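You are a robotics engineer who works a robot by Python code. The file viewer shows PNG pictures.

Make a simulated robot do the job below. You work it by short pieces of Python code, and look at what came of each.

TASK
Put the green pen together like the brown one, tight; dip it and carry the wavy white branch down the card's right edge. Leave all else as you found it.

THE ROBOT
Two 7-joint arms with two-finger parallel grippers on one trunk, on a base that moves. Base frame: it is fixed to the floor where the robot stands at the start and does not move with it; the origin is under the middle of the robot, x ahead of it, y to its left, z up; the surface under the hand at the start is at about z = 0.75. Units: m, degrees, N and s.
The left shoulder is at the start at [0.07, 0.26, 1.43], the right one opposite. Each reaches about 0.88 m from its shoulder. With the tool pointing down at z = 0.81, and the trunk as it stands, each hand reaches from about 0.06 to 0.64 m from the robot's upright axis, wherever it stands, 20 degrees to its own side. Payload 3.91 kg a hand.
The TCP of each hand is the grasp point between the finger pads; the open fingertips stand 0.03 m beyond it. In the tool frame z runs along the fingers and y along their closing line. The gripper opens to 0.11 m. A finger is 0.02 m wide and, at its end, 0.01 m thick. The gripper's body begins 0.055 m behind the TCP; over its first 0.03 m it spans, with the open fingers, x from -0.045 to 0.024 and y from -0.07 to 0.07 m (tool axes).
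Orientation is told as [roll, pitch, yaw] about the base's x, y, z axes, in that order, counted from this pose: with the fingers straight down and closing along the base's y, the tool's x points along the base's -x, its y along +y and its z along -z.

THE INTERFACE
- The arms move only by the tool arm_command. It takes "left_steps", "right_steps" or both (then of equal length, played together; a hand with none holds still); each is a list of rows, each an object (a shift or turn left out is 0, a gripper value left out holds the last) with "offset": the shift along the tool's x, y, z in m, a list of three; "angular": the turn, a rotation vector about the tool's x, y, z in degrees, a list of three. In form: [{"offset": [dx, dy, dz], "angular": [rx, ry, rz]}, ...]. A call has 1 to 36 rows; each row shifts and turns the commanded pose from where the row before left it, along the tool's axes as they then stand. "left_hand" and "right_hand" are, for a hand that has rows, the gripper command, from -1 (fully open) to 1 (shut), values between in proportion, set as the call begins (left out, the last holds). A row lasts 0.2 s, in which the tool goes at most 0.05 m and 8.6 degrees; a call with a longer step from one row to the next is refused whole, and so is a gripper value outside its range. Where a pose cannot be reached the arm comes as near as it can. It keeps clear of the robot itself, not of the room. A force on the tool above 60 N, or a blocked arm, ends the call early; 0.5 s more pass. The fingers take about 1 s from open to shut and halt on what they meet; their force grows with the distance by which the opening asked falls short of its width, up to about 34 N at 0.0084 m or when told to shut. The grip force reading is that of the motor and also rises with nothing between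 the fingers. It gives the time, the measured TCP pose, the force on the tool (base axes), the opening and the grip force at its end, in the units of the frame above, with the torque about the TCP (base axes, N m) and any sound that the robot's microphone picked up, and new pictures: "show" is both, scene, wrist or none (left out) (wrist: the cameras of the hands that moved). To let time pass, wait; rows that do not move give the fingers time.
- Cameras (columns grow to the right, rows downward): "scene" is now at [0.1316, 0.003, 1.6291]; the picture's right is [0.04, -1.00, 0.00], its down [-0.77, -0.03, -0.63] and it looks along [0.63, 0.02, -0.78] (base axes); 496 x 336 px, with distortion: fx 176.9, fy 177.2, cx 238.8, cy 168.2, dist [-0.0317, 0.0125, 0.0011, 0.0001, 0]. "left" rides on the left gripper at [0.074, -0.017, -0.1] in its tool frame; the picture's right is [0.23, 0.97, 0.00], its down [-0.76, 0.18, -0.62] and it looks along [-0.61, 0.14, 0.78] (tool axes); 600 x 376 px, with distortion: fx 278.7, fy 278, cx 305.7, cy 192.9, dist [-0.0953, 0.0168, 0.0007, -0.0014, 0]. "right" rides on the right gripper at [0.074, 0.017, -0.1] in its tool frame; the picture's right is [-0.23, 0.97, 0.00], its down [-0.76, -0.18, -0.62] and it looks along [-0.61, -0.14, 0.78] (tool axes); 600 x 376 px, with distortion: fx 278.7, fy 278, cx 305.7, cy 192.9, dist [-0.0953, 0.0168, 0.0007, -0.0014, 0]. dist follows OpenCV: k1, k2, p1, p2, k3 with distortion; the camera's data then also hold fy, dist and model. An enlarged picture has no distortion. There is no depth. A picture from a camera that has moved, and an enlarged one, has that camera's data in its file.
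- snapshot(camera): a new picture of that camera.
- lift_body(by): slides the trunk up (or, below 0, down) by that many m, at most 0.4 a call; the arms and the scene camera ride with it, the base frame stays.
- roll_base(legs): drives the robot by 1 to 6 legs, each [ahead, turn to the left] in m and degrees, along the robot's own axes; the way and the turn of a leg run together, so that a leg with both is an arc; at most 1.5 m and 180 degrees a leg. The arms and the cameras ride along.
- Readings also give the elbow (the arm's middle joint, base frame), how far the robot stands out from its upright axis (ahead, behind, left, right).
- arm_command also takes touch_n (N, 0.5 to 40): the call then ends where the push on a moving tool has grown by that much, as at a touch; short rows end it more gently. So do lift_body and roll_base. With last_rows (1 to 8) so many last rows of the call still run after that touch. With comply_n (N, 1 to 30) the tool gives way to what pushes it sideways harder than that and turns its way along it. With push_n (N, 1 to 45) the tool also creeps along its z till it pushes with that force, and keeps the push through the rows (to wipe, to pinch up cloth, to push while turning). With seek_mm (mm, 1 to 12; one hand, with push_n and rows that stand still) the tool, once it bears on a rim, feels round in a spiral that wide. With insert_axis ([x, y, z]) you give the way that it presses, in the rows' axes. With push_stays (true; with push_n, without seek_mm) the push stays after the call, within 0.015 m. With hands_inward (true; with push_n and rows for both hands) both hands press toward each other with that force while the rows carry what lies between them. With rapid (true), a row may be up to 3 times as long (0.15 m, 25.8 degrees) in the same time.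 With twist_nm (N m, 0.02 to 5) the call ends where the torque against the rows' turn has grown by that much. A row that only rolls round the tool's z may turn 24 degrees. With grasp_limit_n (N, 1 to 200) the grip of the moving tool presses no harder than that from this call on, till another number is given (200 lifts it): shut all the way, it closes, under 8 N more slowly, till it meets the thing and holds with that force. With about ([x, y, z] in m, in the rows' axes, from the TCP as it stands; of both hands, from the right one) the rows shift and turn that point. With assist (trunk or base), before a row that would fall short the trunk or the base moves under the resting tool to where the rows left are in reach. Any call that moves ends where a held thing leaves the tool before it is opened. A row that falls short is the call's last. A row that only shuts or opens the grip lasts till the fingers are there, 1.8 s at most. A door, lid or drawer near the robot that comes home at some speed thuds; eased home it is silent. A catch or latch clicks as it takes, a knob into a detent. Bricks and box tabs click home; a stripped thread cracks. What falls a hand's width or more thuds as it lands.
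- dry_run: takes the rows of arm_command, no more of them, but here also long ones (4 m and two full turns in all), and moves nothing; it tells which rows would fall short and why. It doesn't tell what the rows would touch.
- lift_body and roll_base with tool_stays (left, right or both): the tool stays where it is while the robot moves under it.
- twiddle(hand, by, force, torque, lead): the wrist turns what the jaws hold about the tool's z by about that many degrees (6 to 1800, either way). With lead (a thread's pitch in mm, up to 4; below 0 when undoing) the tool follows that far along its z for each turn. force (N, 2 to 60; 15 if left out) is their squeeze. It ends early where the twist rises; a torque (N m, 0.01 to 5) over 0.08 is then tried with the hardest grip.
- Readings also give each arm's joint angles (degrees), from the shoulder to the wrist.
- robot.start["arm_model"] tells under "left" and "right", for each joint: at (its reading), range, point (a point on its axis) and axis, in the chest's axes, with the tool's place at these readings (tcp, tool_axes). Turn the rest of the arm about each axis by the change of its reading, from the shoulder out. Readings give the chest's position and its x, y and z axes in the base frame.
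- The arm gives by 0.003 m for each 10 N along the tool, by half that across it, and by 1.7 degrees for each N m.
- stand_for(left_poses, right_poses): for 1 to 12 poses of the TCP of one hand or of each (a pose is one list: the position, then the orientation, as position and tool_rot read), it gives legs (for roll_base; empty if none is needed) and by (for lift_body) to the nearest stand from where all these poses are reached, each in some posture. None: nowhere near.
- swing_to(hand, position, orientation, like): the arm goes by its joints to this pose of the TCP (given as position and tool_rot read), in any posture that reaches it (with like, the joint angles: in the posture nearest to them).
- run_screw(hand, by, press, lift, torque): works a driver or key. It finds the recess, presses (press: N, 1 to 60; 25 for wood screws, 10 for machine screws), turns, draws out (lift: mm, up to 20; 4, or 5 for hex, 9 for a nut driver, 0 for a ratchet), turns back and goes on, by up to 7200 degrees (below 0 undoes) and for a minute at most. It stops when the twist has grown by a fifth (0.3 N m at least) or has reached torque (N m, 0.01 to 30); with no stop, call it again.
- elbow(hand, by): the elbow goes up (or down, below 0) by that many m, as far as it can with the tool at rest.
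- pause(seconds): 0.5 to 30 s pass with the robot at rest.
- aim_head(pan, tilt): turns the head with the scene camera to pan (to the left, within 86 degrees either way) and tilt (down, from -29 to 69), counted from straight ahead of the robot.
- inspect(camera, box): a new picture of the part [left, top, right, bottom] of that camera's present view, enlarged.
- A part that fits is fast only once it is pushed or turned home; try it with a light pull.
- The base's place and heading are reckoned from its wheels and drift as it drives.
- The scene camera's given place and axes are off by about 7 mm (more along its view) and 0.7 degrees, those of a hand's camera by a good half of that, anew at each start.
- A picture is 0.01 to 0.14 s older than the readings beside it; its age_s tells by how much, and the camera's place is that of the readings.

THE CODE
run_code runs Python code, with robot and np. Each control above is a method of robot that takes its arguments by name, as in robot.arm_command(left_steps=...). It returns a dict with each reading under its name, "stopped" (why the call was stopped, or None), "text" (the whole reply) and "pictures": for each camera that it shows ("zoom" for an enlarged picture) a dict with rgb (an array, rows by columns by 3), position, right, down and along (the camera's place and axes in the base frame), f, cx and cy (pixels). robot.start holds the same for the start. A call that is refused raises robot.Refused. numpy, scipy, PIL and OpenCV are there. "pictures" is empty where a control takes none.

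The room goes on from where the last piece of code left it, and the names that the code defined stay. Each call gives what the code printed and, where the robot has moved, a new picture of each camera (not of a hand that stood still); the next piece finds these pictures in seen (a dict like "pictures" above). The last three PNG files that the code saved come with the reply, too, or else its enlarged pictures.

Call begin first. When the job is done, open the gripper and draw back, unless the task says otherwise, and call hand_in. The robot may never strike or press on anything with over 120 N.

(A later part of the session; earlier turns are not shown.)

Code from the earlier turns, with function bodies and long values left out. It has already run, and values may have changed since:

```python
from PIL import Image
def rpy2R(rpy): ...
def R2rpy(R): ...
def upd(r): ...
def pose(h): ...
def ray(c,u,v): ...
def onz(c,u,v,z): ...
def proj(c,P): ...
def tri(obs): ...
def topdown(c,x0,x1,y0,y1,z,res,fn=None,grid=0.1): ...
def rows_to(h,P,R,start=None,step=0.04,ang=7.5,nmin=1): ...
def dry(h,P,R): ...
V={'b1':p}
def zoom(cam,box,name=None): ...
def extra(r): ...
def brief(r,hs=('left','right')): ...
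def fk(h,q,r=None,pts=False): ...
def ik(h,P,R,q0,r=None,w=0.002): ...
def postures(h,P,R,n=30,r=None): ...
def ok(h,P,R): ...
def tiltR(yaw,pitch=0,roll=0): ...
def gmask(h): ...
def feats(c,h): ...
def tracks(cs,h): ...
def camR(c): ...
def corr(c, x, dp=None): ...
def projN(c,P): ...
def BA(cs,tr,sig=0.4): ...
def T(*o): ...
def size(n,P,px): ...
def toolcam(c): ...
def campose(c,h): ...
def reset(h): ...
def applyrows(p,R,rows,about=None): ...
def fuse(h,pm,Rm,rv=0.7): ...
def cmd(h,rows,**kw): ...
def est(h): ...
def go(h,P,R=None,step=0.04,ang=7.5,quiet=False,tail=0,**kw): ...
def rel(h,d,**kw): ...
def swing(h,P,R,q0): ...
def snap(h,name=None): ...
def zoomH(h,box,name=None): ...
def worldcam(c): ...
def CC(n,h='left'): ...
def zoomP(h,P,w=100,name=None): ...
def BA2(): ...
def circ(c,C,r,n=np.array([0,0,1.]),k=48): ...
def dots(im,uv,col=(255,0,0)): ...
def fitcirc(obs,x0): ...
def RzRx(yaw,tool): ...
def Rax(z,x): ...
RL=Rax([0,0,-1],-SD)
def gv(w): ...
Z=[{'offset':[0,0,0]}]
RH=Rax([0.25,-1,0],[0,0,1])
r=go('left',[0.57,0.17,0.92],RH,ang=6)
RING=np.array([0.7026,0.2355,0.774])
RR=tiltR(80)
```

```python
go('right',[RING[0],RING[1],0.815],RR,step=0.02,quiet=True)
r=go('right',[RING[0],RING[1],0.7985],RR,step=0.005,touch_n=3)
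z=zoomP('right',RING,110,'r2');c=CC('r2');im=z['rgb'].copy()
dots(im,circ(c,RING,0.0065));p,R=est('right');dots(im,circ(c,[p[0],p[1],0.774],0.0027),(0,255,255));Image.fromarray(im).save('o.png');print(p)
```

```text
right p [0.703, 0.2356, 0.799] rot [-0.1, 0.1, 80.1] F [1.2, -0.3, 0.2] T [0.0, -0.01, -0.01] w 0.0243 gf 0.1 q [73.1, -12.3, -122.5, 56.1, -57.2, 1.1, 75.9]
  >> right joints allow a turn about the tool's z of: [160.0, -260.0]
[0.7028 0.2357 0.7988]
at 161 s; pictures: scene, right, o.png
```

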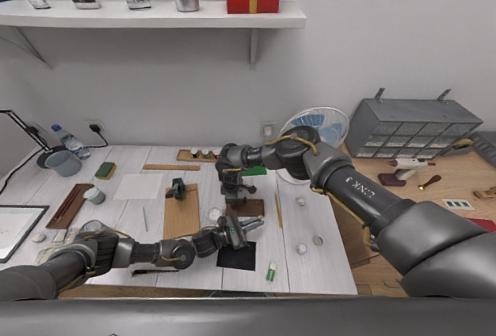

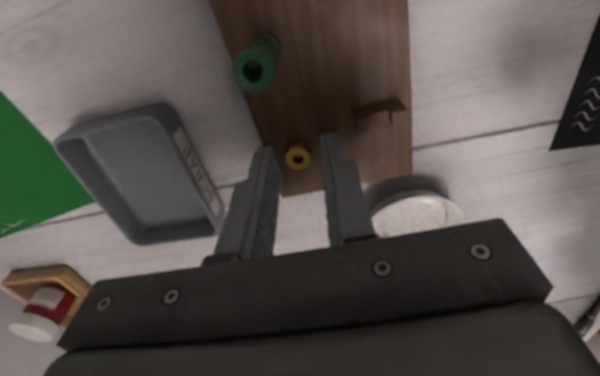

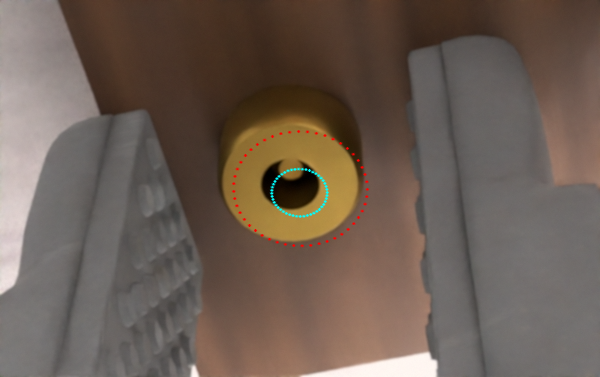

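```python
Q=onz(CC('r2'),290.5,184,0.774);p,R=est('right');print(Q-p)
go('right',[Q[0],Q[1],0.7983],RR,step=0.002,quiet=True)
r=cmd('right',Z*8,grip=1,grasp_limit_n=15);brief(r,['right'])
zoomH('right',[243,123,353,192],'r3')
r=rel('right',[0,0,0.012],step=0.003)
zoomH('right',[243,123,353,192],'r4');
```

```text
[ 0.0004 -0.0012 -0.0248]
right p [0.7013, 0.2352, 0.7974] rot [-0.1, -0.2, 79.8] F [-0.8, 0.1, 0.6] T [-0.03, 0.03, -0.01] w 0.0133 gf 13.9 q [73.0, -11.8, -122.3, 56.5, -56.9, 0.8, 76.0]
  >> right joints allow a turn about the tool's z of: [160.0, -260.0]
right p [0.7028, 0.2336, 0.8102] rot [-0.1, -0.1, 79.8] F [-0.5, -0.9, -0.7] T [0.0, -0.01, 0.04] w 0.0133 gf 13.2 q [74.4, -11.0, -121.1, 59.0, -58.1, 0.4, 76.9]
  >> right joints allow a turn about the tool's z of: [160.0, -260.0]
at 166 s; pictures: scene, right, 302_zoom.png, 304_zoom.png
```

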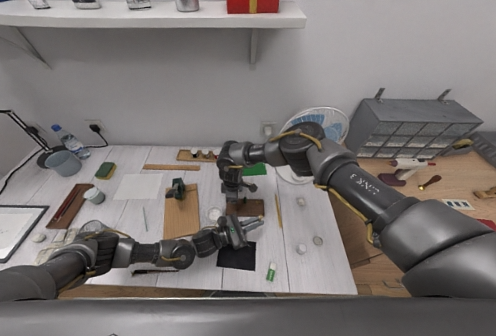

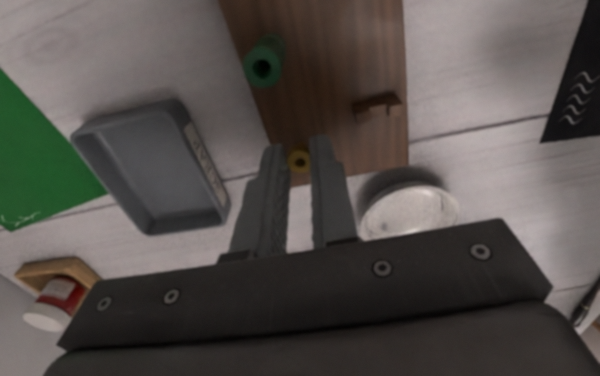

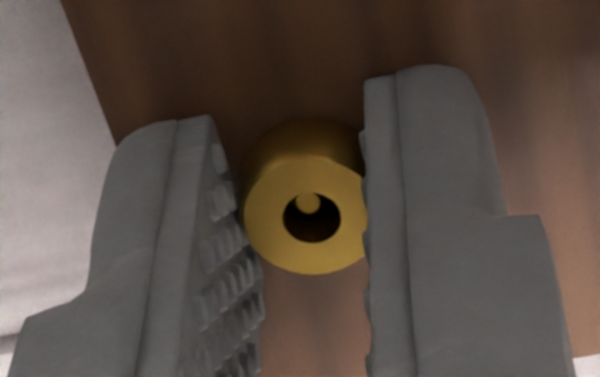

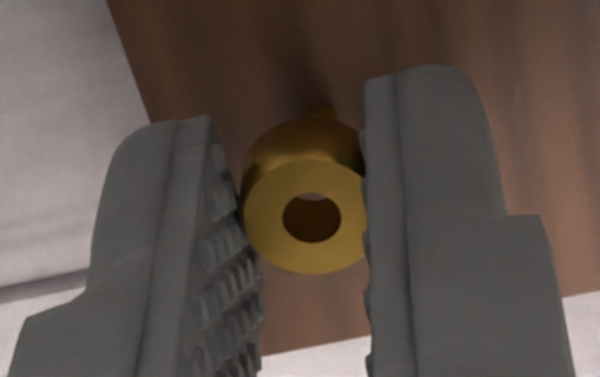

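```python
def W2T(h,P): p,R=est(h);return R.T@(np.array(P)-p)
def T2W(h,P): p,R=est(h);return p+R@np.array(P)
def onplane(c,u,v,n,d):
    o,dd=ray(c,u,v);n=np.array(n,float);return o+dd*(d-o@n)/(dd@n)
tc=toolcam(V['r4']);print('ring top in tool',onz(tc,312,217,0.0243))
tc=toolcam(V['s5']);print('stud tip in left tool',onz(tc,332,50,0.019),'shoulder',onz(tc,316,105,0.019))
ST=T2W('left',[0.052,0,0.019]);print(ST)
rel('right',[0,0,0.06],quiet=True);go('right',[0.68,0.17,0.985],tiltR(95),quiet=True)
RA=tiltR(104)
go('right',[ST[0],ST[1],0.985],RA,quiet=True)
go('right',[ST[0],ST[1],ST[2]+0.0323+0.012],RA,step=0.01)
zoomP('left',ST+[0,0,0.004],110,'a1');zoomP('right',ST+[0,0,0.006],110,'a2');
```

```text
ring top in tool [-0.0006  0.0001  0.0243]
stud tip in left tool [ 0.0525 -0.0007  0.019 ] shoulder [ 0.0394 -0.0007  0.019 ]
[0.5603 0.1515 0.9221]
right p [0.5604, 0.1524, 0.9659] rot [-0.1, -0.1, 103.8] F [0.5, 0.6, 0.2] T [-0.01, -0.01, -0.02] w 0.0133 gf 13.8 q [92.9, 7.5, -113.5, 121.5, -68.5, -9.5, 90.1]
  >> right joints allow a turn about the tool's z of: [80.0, -260.0]
at 170 s; pictures: scene, right, left, 311_zoom.png, 313_zoom.png
```

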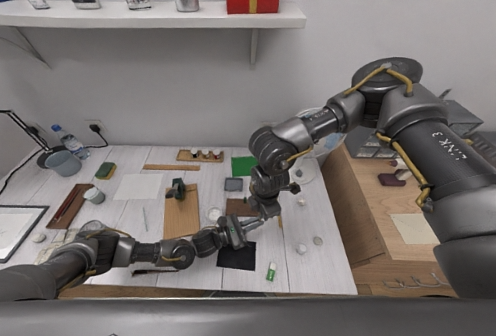

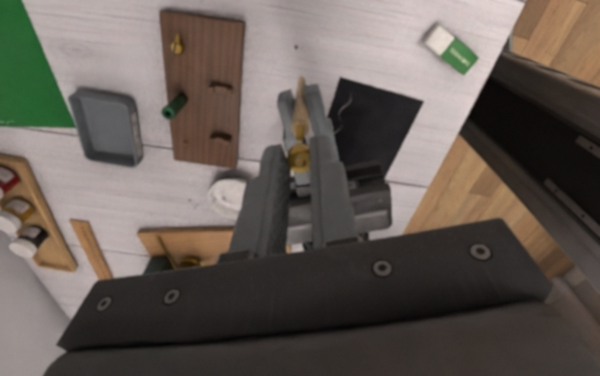

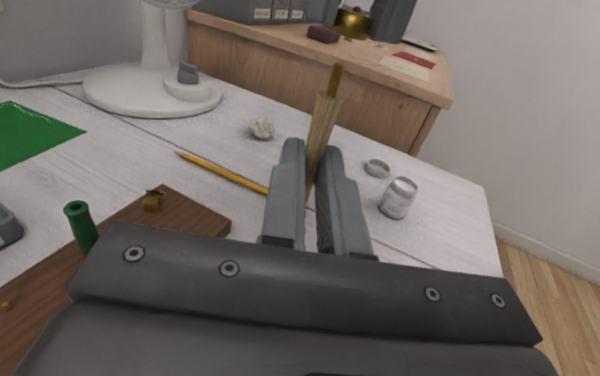

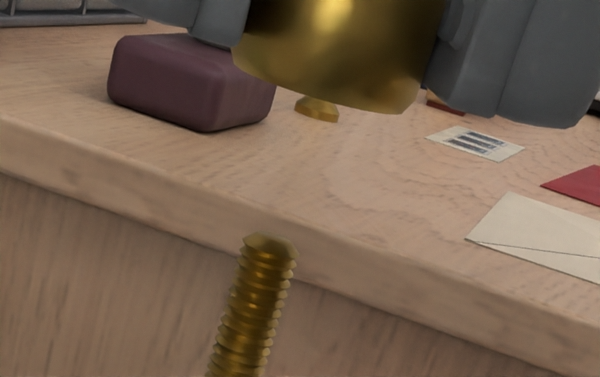

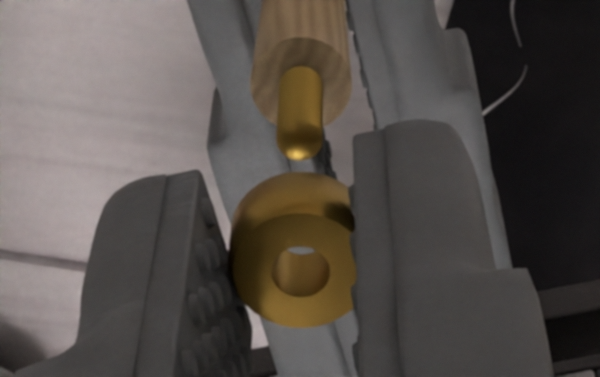

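```python
def two(a,b,ua,ub):
    P,e=T((a,*ua),(b,*ub));return P,e
st,e=two('a1','a2',(270,243),(299.5,146));print(st,e)
cl=CC('a1');cr=CC('a2')
# ring: top centre from the right view, bottom centre from the left view, 8 mm apart on a vertical
cr2=dict(cr);cr2['position']=cr['position']-[0,0,0.008]
rb,e=tri([(cl,322,87),(cr2,301,270)]);print(rb,np.array(e)*1000,'diff',(st-rb)*1000)
print('by own hands: stud',T2W('left',[0.0525,-0.0007,0.019]),'ring',T2W('right',[-0.0006,0,0.0323]))
o=[]
for n in ('a1','a2'):
    im=V[n]['rgb'].copy();c=CC(n)
    dots(im,circ(c,rb,0.0065));dots(im,circ(c,rb+[0,0,0.008],0.0065));dots(im,circ(c,st,0.0018,k=16),(0,255,255));dots(im,circ(c,st-[0,0,0.013],0.006),(0,255,255));o.append(im)
Image.fromarray(np.hstack(o)).save('o.png')
```

```text
[0.5608 0.1497 0.9218] [0.31 0.31]
[0.5602 0.1527 0.9338] [0.1503 0.1503] diff [  0.5788  -2.9779 -12.0194]
by own hands: stud [0.5611 0.1515 0.9222] ring [0.5602 0.1526 0.9342]
at 170 s; pictures: o.png
```

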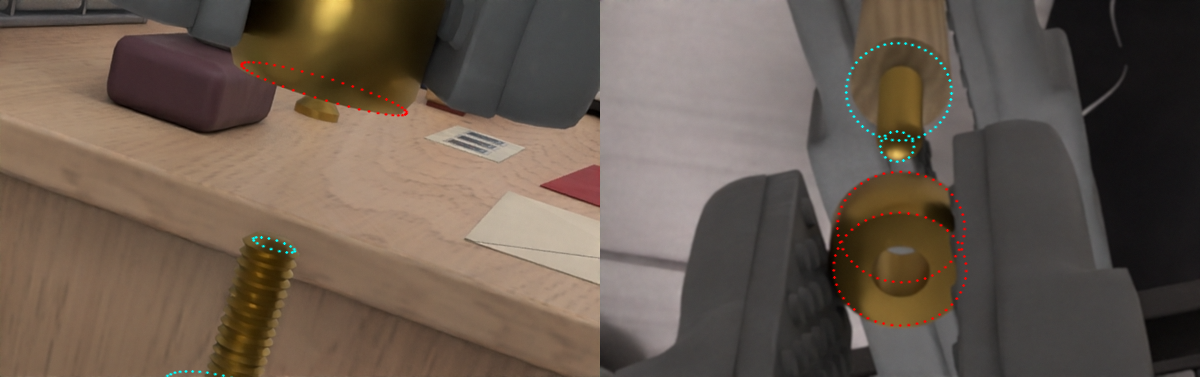

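```python
p,_=est('right');RB=tiltR(194)
go('right',p+[0.0005,-0.0022,0.001],RB)
zoomP('left',st+[0,0,0.004],110,'a3');zoomP('right',st+[0,0,0.002],110,'a4');zoomH('right',[200,50,420,188],'a5');
```

```text
right p [0.5598, 0.1496, 0.967] rot [0.1, -0.1, -165.9] F [0.2, -0.3, -0.1] T [0.01, -0.02, 0.0] w 0.0133 gf 12.9 q [95.9, 6.8, -117.1, 121.9, -64.3, -8.4, 0.0]
  >> right joints allow a turn about the tool's z of: [170.0, -170.0]
at 173 s; pictures: scene, right, 317_zoom.png, 319_zoom.png, 320_zoom.png
```

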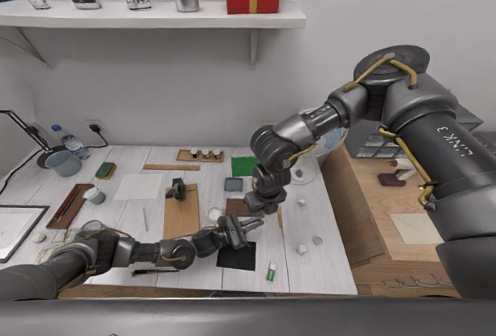

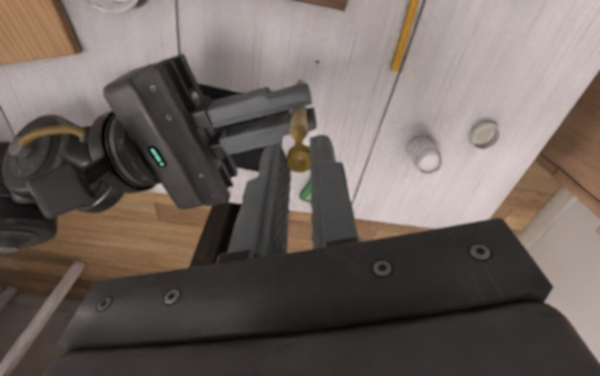

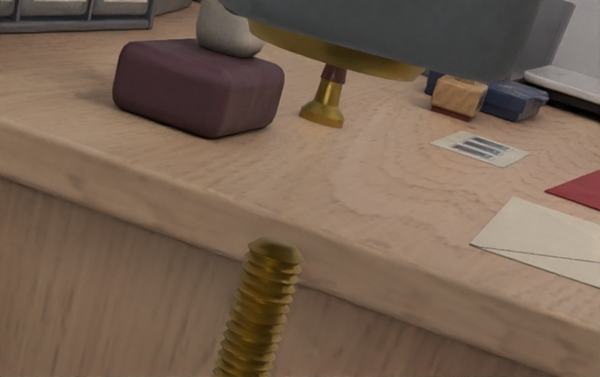

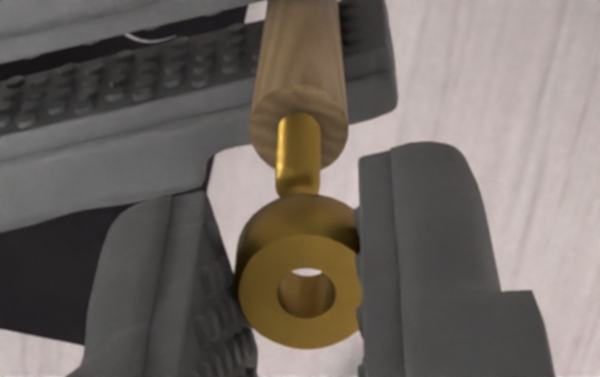

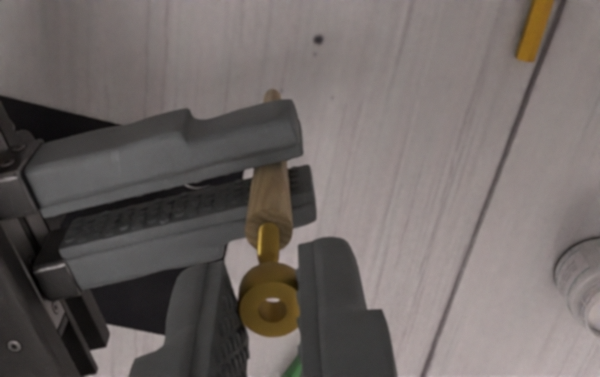

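```python
st,e=two('a3','a4',(275,248),(298,184));print('tip',st,e)
cl=CC('a3');cr=CC('a4');cr2=dict(cr);cr2['position']=cr['position']-[0,0,0.008]
rb,e=tri([(cl,334,52),(cr2,306,292)]);print(rb,np.array(e)*1000,'diff',(st-rb)*1000)
V['s5']['tcp']=est('left')
sh,e=T(('s5',316,105),('a4',299,128));print('shoulder',sh,e,W2T('left',sh),W2T('left',st))
c5=CC('a5');p,R=est('left')
tl=onplane(c5,272,95,R[:,1],R[:,1]@sh);print('tail',tl,W2T('left',tl),(sh-tl)/np.linalg.norm(sh-tl),np.linalg.norm(sh-tl))
print(R, est('right')[1])
```

```text
tip [0.5609 0.1503 0.9219] [0.27 0.27]
[0.5609 0.1492 0.936 ] [0.1443 0.1443] diff [ -0.0088   1.1335 -14.1131]
shoulder [0.561  0.1504 0.9086] [0.24 0.24] [ 0.0392 -0.0003  0.02  ] [ 0.0525 -0.0002  0.02  ]
tail [0.561  0.1508 0.8044] [-0.065  -0.0003  0.0197] [-0.0004 -0.0037  1.    ] 0.10418426294548451
[[-0.0009 -0.9702  0.2423]
 [-0.0017 -0.2423 -0.9702]
 [ 1.     -0.0013 -0.0015]] [[ 0.9699  0.2436 -0.0016]
 [ 0.2436 -0.9699 -0.0015]
 [-0.0019  0.0011 -1.    ]]
at 173 s; pictures: none, as the robot has not moved
```

```python
rel('right',[0,0.001,-0.012],step=0.004)
zoomP('left',st+[0,0,0.0],110,'a3');zoomP('right',st+[0,0,0.0],110,'a4');
```

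```text
right p [0.5614, 0.1499, 0.9558] rot [0.0, -0.2, -166.1] F [-0.8, 0.0, 0.1] T [-0.01, 0.01, 0.01] w 0.0133 gf 13.6 q [94.2, 6.5, -118.0, 120.6, -64.0, -9.8, -0.8]
  >> right joints allow a turn about the tool's z of: [170.0, -170.0]
at 174 s; pictures: scene, right, left, 324_zoom.png, 326_zoom.png
```

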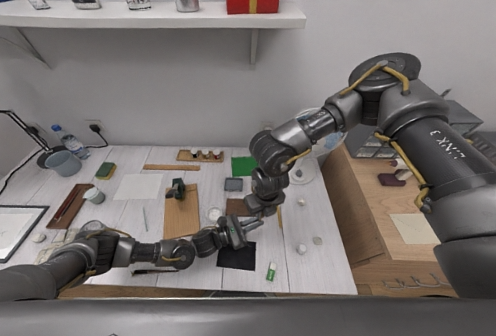

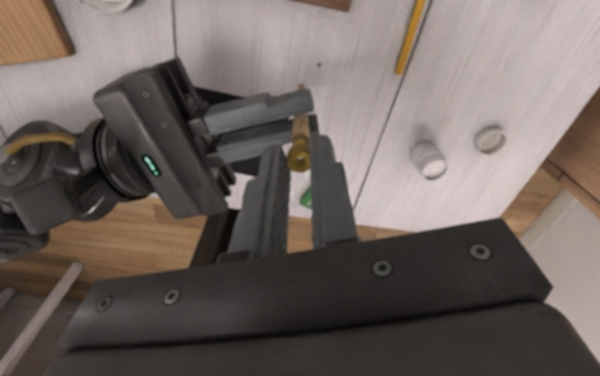

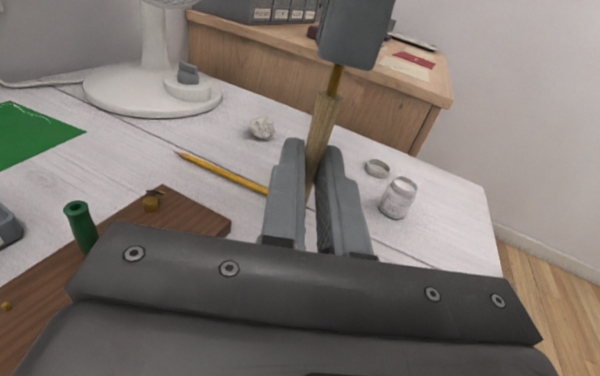

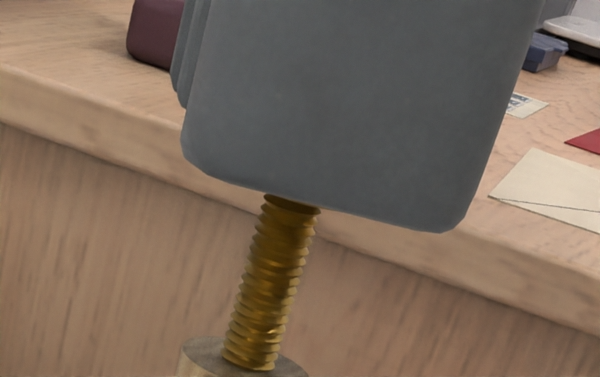

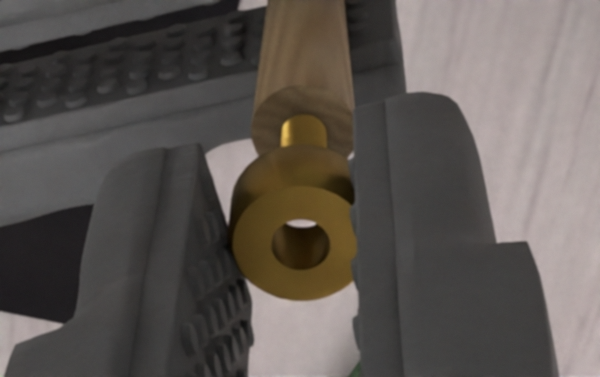

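```python
z0=est('right')[0][2]
r=rel('right',[0,0,-0.008],step=0.001,touch_n=3);print((est('right')[0][2]-z0)*1000,r['left_ft_force'])
zoomP('left',st+[0,0,-0.005],110,'a3');zoomP('right',st+[0,0,0.0],110,'a4');
```

```text
right p [0.5625, 0.15, 0.9493] rot [0.0, -0.2, -166.1] F [-0.1, -0.7, 1.0] T [-0.02, 0.05, 0.0] w 0.0133 gf 13.7 q [93.3, 6.4, -118.4, 119.7, -63.8, -10.5, -1.5]
  >> right joints allow a turn about the tool's z of: [170.0, -170.0]
-7.6418016579107295 [-0.3, -1.5, -0.7]
at 176 s; pictures: scene, right, left, 330_zoom.png, 332_zoom.png
```

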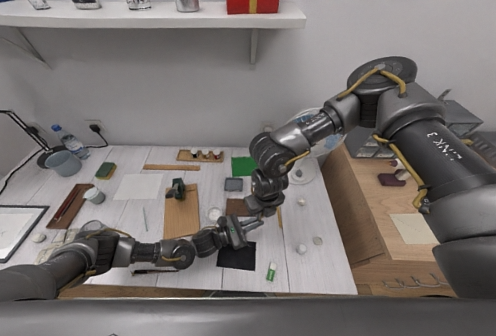

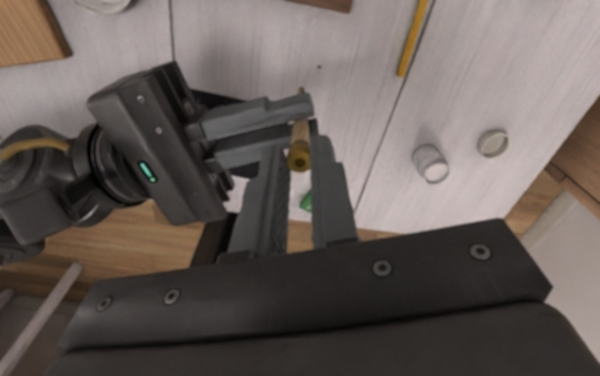

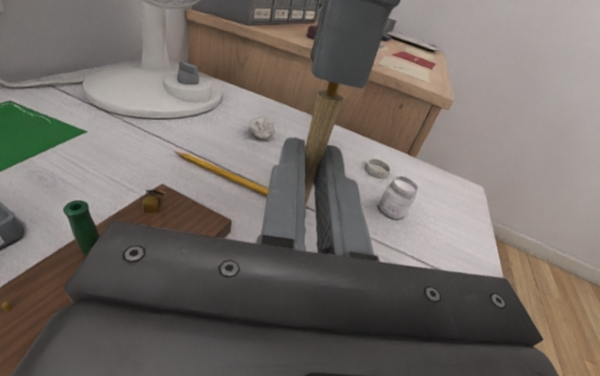

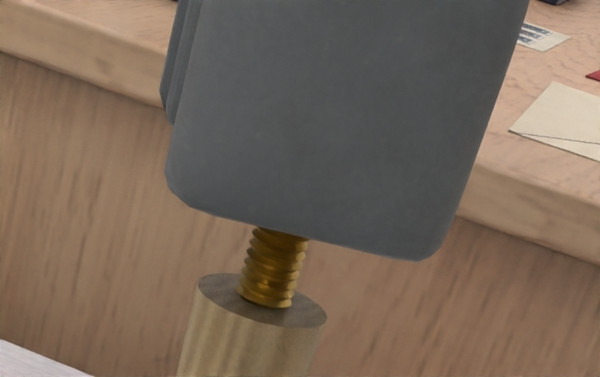

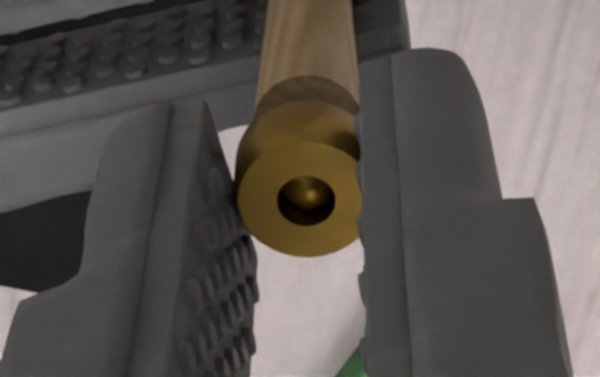

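```python
r=rel('right',[0,0,-0.009],step=0.001,touch_n=2.5);print((est('right')[0][2]-z0)*1000,r['left_ft_force'])
r=cmd('right',Z*4,grip=gv(0.026));brief(r,['right'])
rel('right',[0,0,0.025],step=0.008)
zoomP('left',st+[0,0,-0.005],110,'a3');zoomP('right',st+[0,0,-0.004],110,'a4');
```

```text
right p [0.5616, 0.1487, 0.9396] rot [0.0, -0.2, -166.1] F [0.0, 0.3, 0.7] T [0.02, 0.01, 0.01] w 0.0133 gf 13.7 q [92.2, 6.4, -118.9, 118.9, -63.5, -11.4, -2.3]
  >> right joints allow a turn about the tool's z of: [170.0, -170.0]
  >> stopped in row 10 (right hand): the force on the tool changed by as much as was asked; the commanded pose now lies on the row's line, as far along as the tool got
STOPPED stopped in row 10 (right hand): the force on the tool changed by as much as was asked; the commanded pose now lies on the row's line, as far along as the tool got
-15.988664248749561 [-0.1, 0.0, -1.0]
right p [0.5618, 0.1488, 0.9394] rot [0.0, -0.2, -166.1] F [0.3, -0.1, -0.8] T [-0.03, -0.02, 0.0] w 0.0255 gf 0.0 q [92.2, 6.4, -118.9, 118.9, -63.5, -11.4, -2.3]
  >> right joints allow a turn about the tool's z of: [170.0, -170.0]
right p [0.5608, 0.1512, 0.9644] rot [0.0, -0.2, -166.1] F [-0.4, 0.4, -0.2] T [0.02, 0.02, 0.01] w 0.0255 gf 0.1 q [95.0, 6.8, -117.0, 121.4, -64.7, -8.9, -0.2]
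  >> right joints allow a turn about the tool's z of: [170.0, -170.0]
at 182 s; pictures: scene, right, left, 338_zoom.png, 340_zoom.png
```

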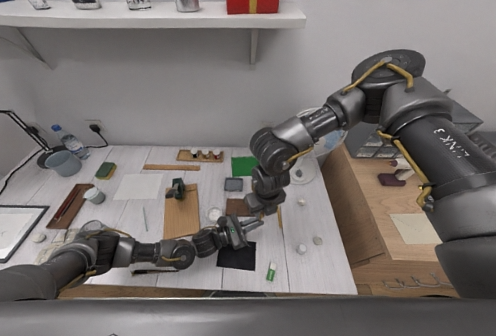

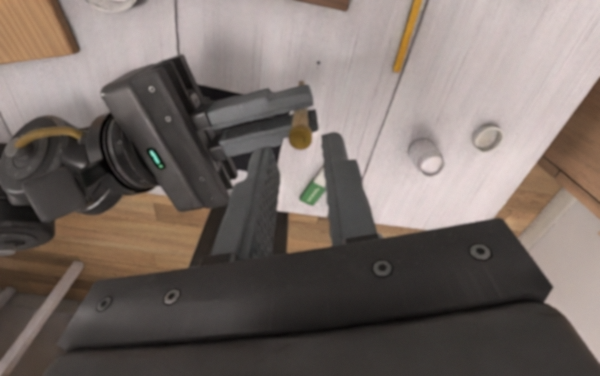

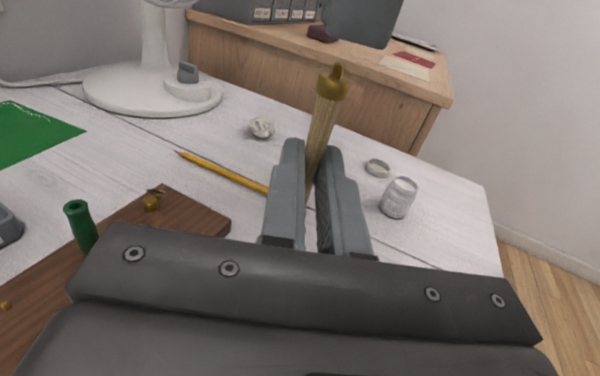

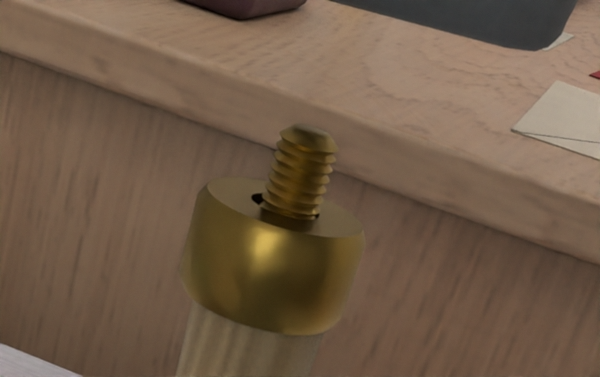

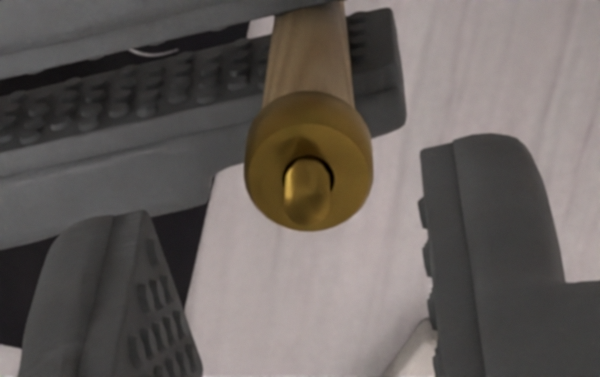

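```python
GR=np.array([0.6932,0.1813,0.808])
rel('right',[0,0,0.02],quiet=True)
go('right',[0.64,0.13,0.98],tiltR(130),quiet=True)
go('right',[GR[0],GR[1],0.93],RR,quiet=True)
go('right',[GR[0],GR[1],0.85],RR,quiet=True)
zoomP('right',GR-[0,0,0.01],130,'g3');print(proj(CC('g3'),GR))
go('right',[GR[0],GR[1],0.809],RR,step=0.008,touch_n=3)
zoomP('right',GR-[0,0,0.01],130,'g4');print(proj(CC('g4'),GR),est('right')[0])
```

```text
[300.3996 227.7616]
right p [0.6939, 0.181, 0.8082] rot [-0.1, -0.3, 80.2] F [0.2, -0.3, 0.5] T [0.0, 0.02, -0.02] w 0.0255 gf 0.0 q [73.5, -1.0, -115.1, 68.7, -60.9, -6.8, 74.0]
  >> right joints allow a turn about the tool's z of: [120.0, -260.0]
[297.8945 246.2242] [0.6934 0.1811 0.8088]
at 190 s; pictures: scene, right, 347_zoom.png, 350_zoom.png
```

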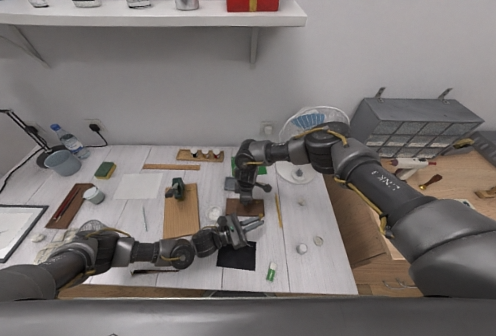

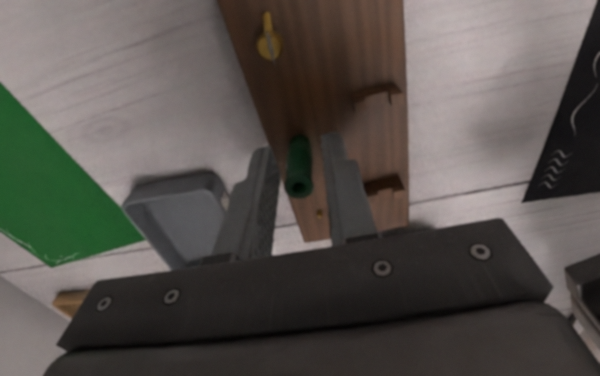

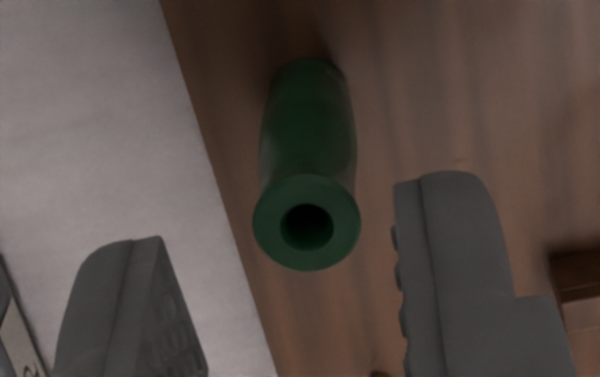

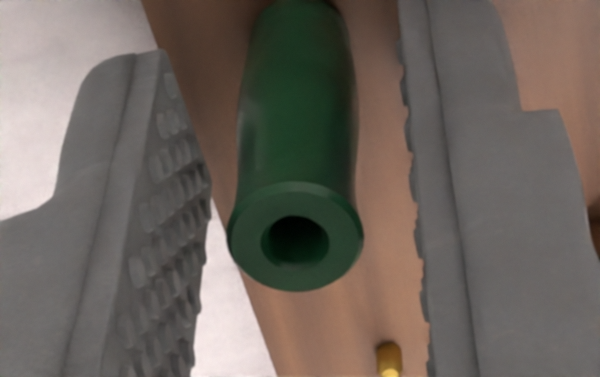

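```python
Q=onz(CC('g4'),295,241,0.8077);p,R=est('right');print(Q-p, T(('g3',307,227),('g4',295,241)))
go('right',[Q[0],Q[1],0.809],RR,step=0.002,quiet=True)
r=cmd('right',Z*8,grip=1,grasp_limit_n=18);brief(r,['right'])
r=rel('right',[0,0,0.02],step=0.003)
r=rel('right',[0,0,0.04],step=0.01)
zoomH('right',[225,115,375,209],'g5');
```

```text
[-0.0001 -0.0003 -0.0011] (array([0.6933, 0.1822, 0.8061]), array([0.58, 0.58]))
right p [0.6921, 0.1811, 0.8094] rot [0.1, 0.0, 79.8] F [0.1, -0.2, 1.1] T [-0.01, 0.02, -0.01] w 0.0131 gf 15.3 q [73.6, -1.2, -115.0, 68.5, -61.3, -6.7, 74.3]
  >> right joints allow a turn about the tool's z of: [120.0, -260.0]
right p [0.6926, 0.1815, 0.8292] rot [0.0, -0.1, 79.8] F [0.4, 0.0, 0.3] T [0.0, -0.01, 0.02] w 0.0131 gf 15.5 q [76.4, -0.8, -115.3, 72.0, -62.1, -5.5, 77.1]
  >> right joints allow a turn about the tool's z of: [110.0, -270.0]
right p [0.6922, 0.1816, 0.87] rot [0.1, -0.1, 79.8] F [-0.3, -0.4, -0.6] T [0.02, -0.02, 0.01] w 0.0131 gf 15.1 q [80.2, 0.9, -112.2, 77.9, -66.1, -5.0, 80.5]
  >> right joints allow a turn about the tool's z of: [100.0, -270.0]
at 196 s; pictures: scene, right, 356_zoom.png
```

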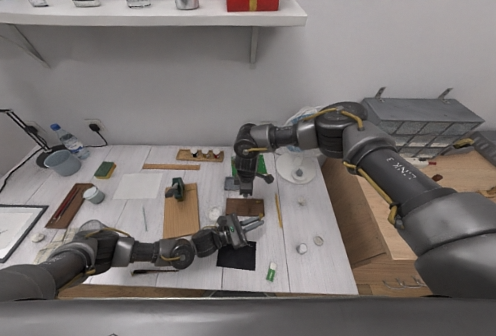

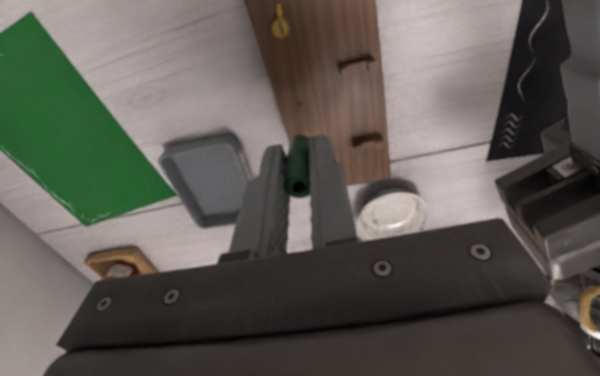

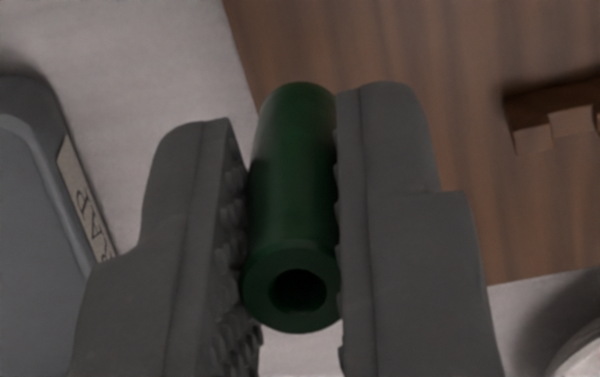

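```python
go('right',[0.66,0.12,0.97],tiltR(100),quiet=True)
Rt=tiltR(115,-45,0);B=np.array([0.605,0.14,0.925]);P=B-Rt[:,2]*0.043
if ok('right',P,Rt):
    go('right',P,Rt);zoomP('left',B,110,'u1')
```

```text
right p [0.6174, 0.1115, 0.9566] rot [-0.4, -45.2, 115.6] F [-0.3, -1.4, 1.1] T [0.02, 0.0, -0.02] w 0.0131 gf 15.1 q [78.4, 34.3, -102.8, 97.7, -48.6, 27.0, 32.9]
  >> right joints allow a turn about the tool's z of: [150.0, -220.0]
at 200 s; pictures: scene, right, left, 362_zoom.png
```

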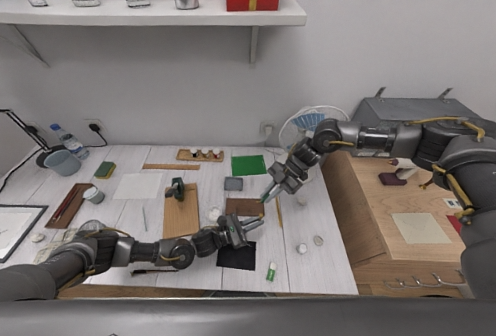

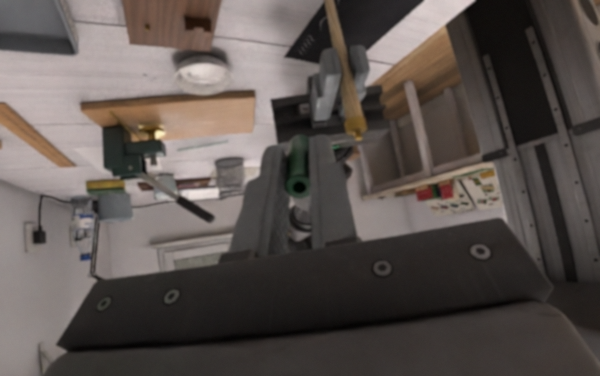

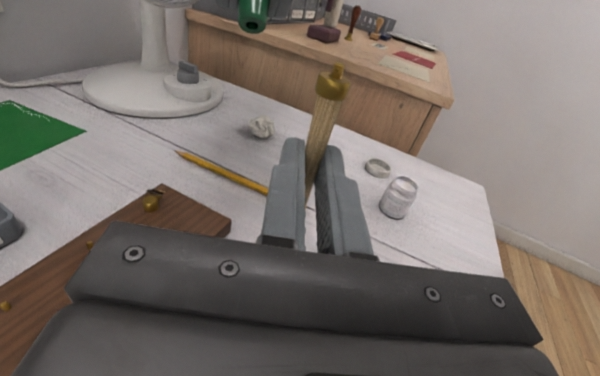

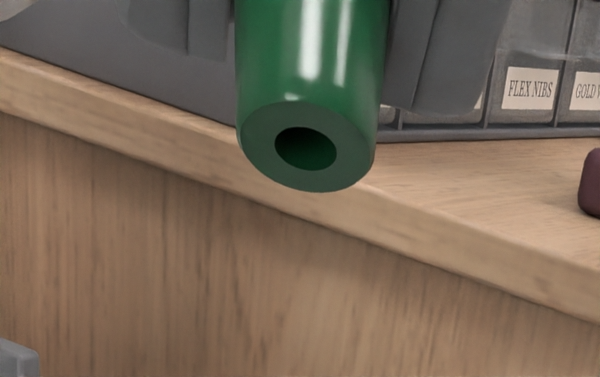

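```python
go('right',[0.61,0.12,1.0],tiltR(130),quiet=True)
go('right',[st[0],st[1],0.995],RB,quiet=True)
go('right',[st[0],st[1],st[2]+0.043+0.009],RB,step=0.008)
zoomP('left',st+[0,0,0.004],110,'a3');zoomP('right',st+[0,0,0.02],150,'a4');
```

```text
right p [0.5606, 0.1498, 0.9735] rot [-0.1, -0.4, -165.8] F [0.8, -0.3, 0.1] T [0.01, 0.0, 0.01] w 0.0131 gf 15.3 q [95.4, 7.7, -113.8, 122.4, -67.4, -7.1, 0.3]
  >> right joints allow a turn about the tool's z of: [170.0, -170.0]
at 205 s; pictures: scene, right, 368_zoom.png, 370_zoom.png
```

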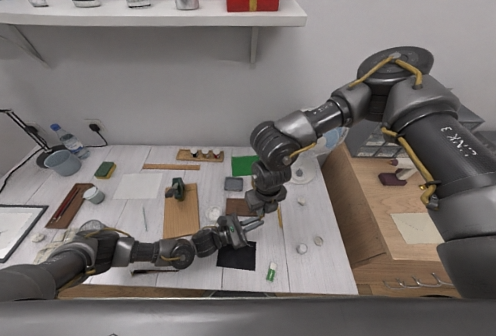

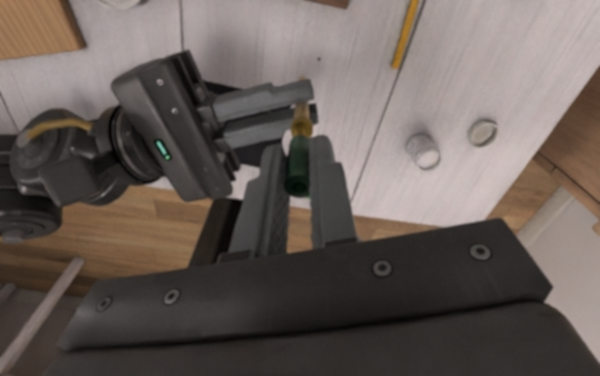

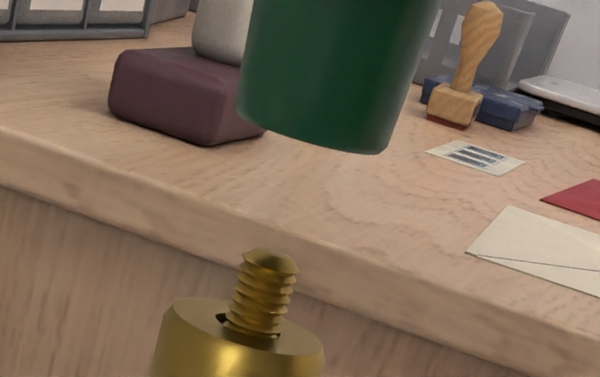

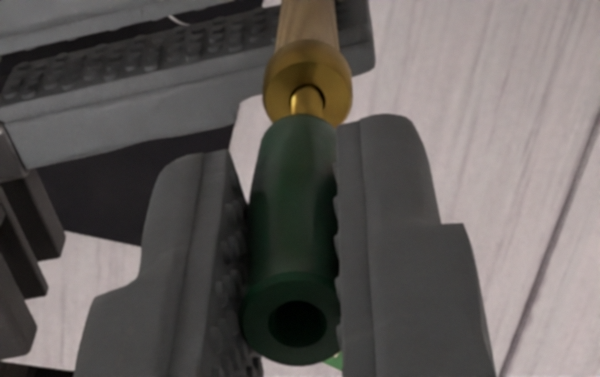

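```python
s0,e=two('a3','a4',(255,322),(307.5,99));print('stud at ring top',s0,e)
gb,e=two('a3','a4',(313,130),(303,141));print('grip bottom',gb,e,(s0-gb)*1000, W2T('right',gb))
gt=onz(CC('a4'),297.5,323,gb[2]+0.042);print(gt,W2T('right',gt))
o=[]
for n in ('a3','a4'):
    im=V[n]['rgb'].copy();c=CC(n)
    dots(im,circ(c,gb,0.0058));dots(im,circ(c,gb+[0,0,0.042],0.0067));dots(im,circ(c,s0,0.0022,k=16),(0,255,255));dots(im,circ(c,s0+[0,0,0.006],0.0018,k=16),(0,255,255));o.append(im)
Image.fromarray(np.hstack(o)).save('o.png')
```

```text
stud at ring top [0.5614 0.1492 0.9155] [0.25 0.25]
grip bottom [0.5615 0.1497 0.9303] [0.65 0.65] [ -0.135   -0.5205 -14.7826] [0.0007 0.0006 0.0436]
[0.5611 0.15   0.9723] [0.0001 0.0002 0.0016]
at 205 s; pictures: o.png
```

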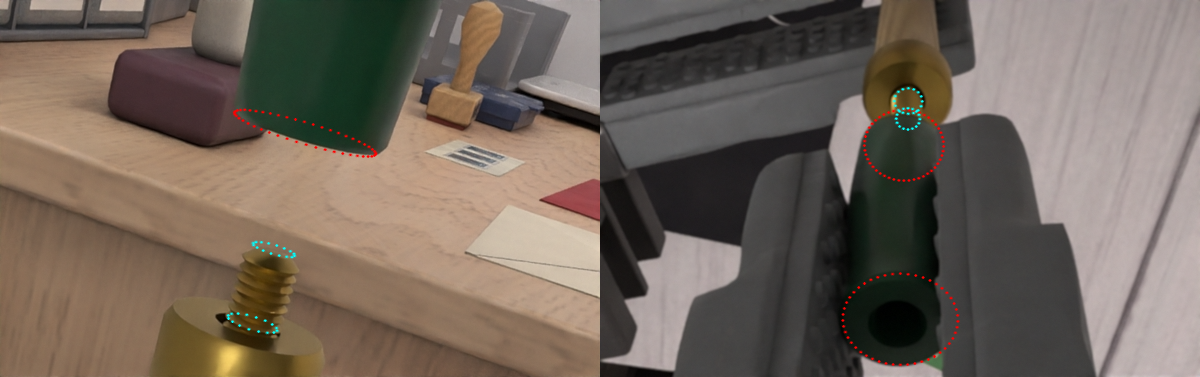

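```python
def xy2(a,b,ua,ub):
    o1,d1=ray(CC(a),*ua);o2,d2=ray(CC(b),*ub)
    t=np.linalg.solve(np.stack([d1[:2],-d2[:2]],1),o2[:2]-o1[:2]);return o1+t[0]*d1,(o2+t[1]*d2)[2]
s0,zz=xy2('a3','a4',(255,322),(307.5,99));gb,zz2=xy2('a3','a4',(313,130),(303,141));print(s0,zz,gb,zz2,(s0-gb)*1000)
d=s0-gb
rel('right',[d[0],d[1],-0.007],step=0.004)
zoomP('left',st+[0,0,0.0],110,'a3');zoomP('right',st+[0,0,0.015],150,'a4');
```

```text
[0.5611 0.1492 0.9157] 0.9145086463548566 [0.5609 0.1498 0.9306] 0.9278721452019887 [  0.2185  -0.5721 -14.9794]
right p [0.5609, 0.1501, 0.9666] rot [-0.1, -0.5, -165.8] F [-0.6, -0.6, -0.1] T [0.0, 0.02, 0.0] w 0.0131 gf 14.8 q [94.5, 7.7, -114.3, 121.8, -67.2, -7.9, -0.5]
  >> right joints allow a turn about the tool's z of: [170.0, -170.0]
at 206 s; pictures: scene, right, 374_zoom.png, 376_zoom.png
```

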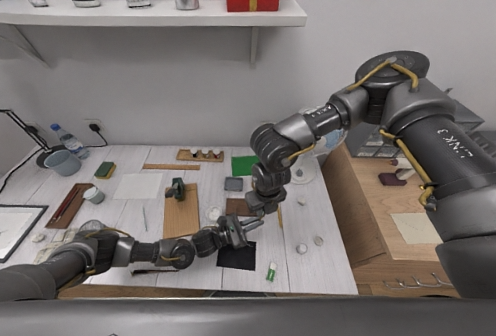

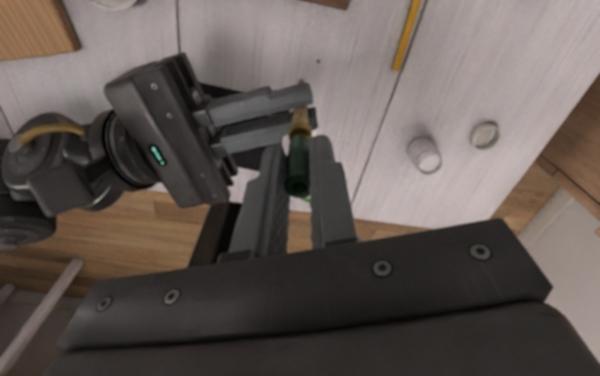

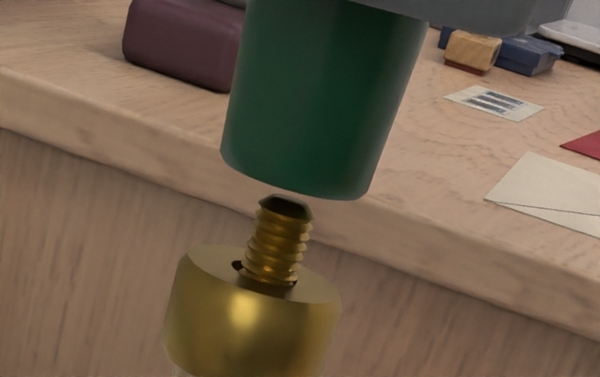

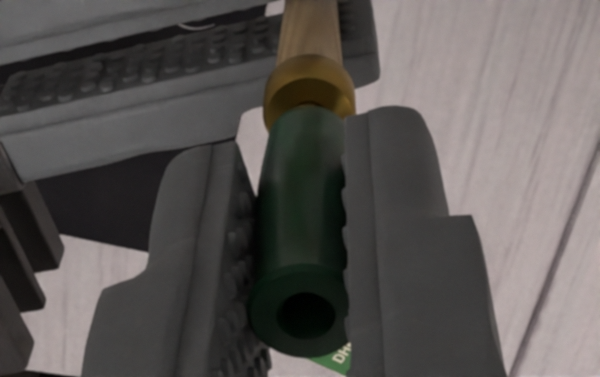

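```python
z0=est('right')[0][2]
r=rel('right',[0,0,-0.006],step=0.0005,touch_n=3);print((est('right')[0][2]-z0)*1000)
def meanF(t=1.0):
    r=upd(robot.pause(seconds=t));print('meanF L',r.get('left_mean force'),'R',r.get('right_mean force'),'T',r['left_ft_torque'],r['right_ft_torque']);return r
meanF()
LB=[283,35,393,104]
zoomH('left',LB,'a3');zoomH('right',[225,105,375,199],'a4');
```

```text
right p [0.5617, 0.1504, 0.961] rot [-0.1, -0.5, -165.8] F [-0.8, 0.7, 2.6] T [0.05, 0.04, 0.01] w 0.0131 gf 15.2 q [93.8, 7.7, -114.7, 121.2, -67.1, -8.5, -1.0]
  >> right joints allow a turn about the tool's z of: [170.0, -170.0]
-5.972097542089161
meanF L [1.32, 0.23, -3.09] R [-1.55, 0.02, 2.86] T [0.01, 0.08, 0.02] [0.03, 0.03, 0.0]
at 210 s; pictures: scene, right, left, 380_zoom.png, 381_zoom.png
```

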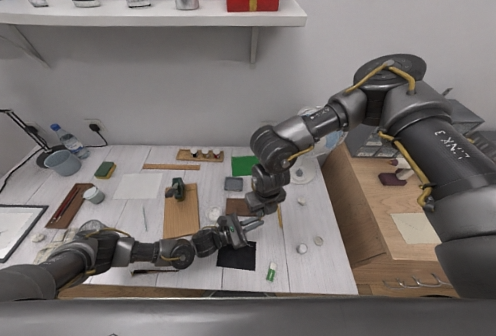

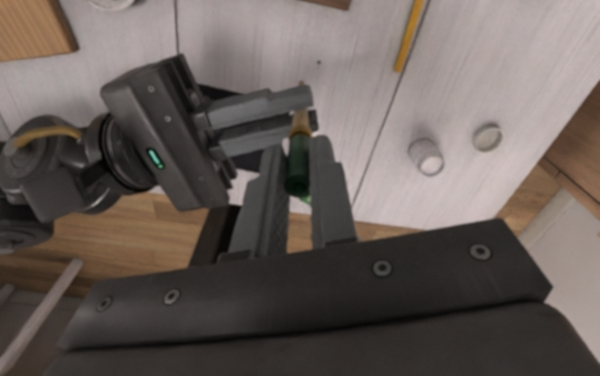

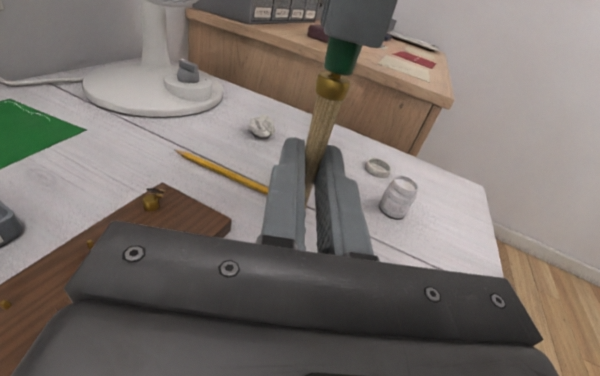

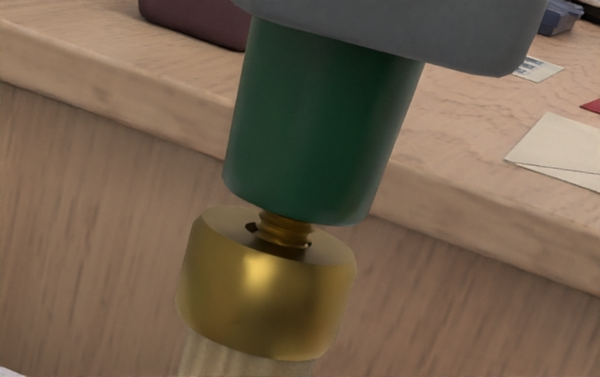

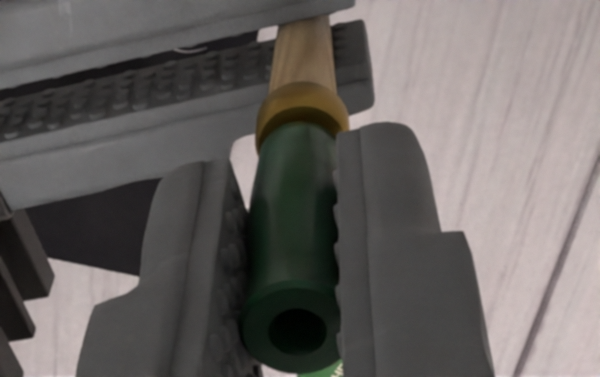

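```python
rel('right',[-0.0003,0,0],quiet=True)
def turn(h,deg,pitch=0.001,per=15,**kw):
    n=int(np.ceil(abs(deg)/per));return cmd(h,[{'offset':[0,0,pitch*deg/360/n],'angular':[0,0,deg/n]}]*n,**kw)
r=turn('right',160,per=10,twist_nm=0.08);brief(r,['right']);meanF()
zoomH('left',LB,'a3');
```

```text
right p [0.5602, 0.1502, 0.9614] rot [0.1, 0.0, 34.0] F [0.6, -0.9, 4.2] T [-0.01, -0.07, 0.02] w 0.0131 gf 15.6 q [90.5, 8.7, -111.5, 121.0, -71.0, -10.3, 158.8]
  >> right joints allow a turn about the tool's z of: [10.0, -330.0]
meanF L [-0.51, 0.71, -3.76] R [0.57, -0.69, 3.72] T [0.01, 0.02, -0.02] [-0.02, -0.06, -0.01]
at 215 s; pictures: scene, right, left, 386_zoom.png
```

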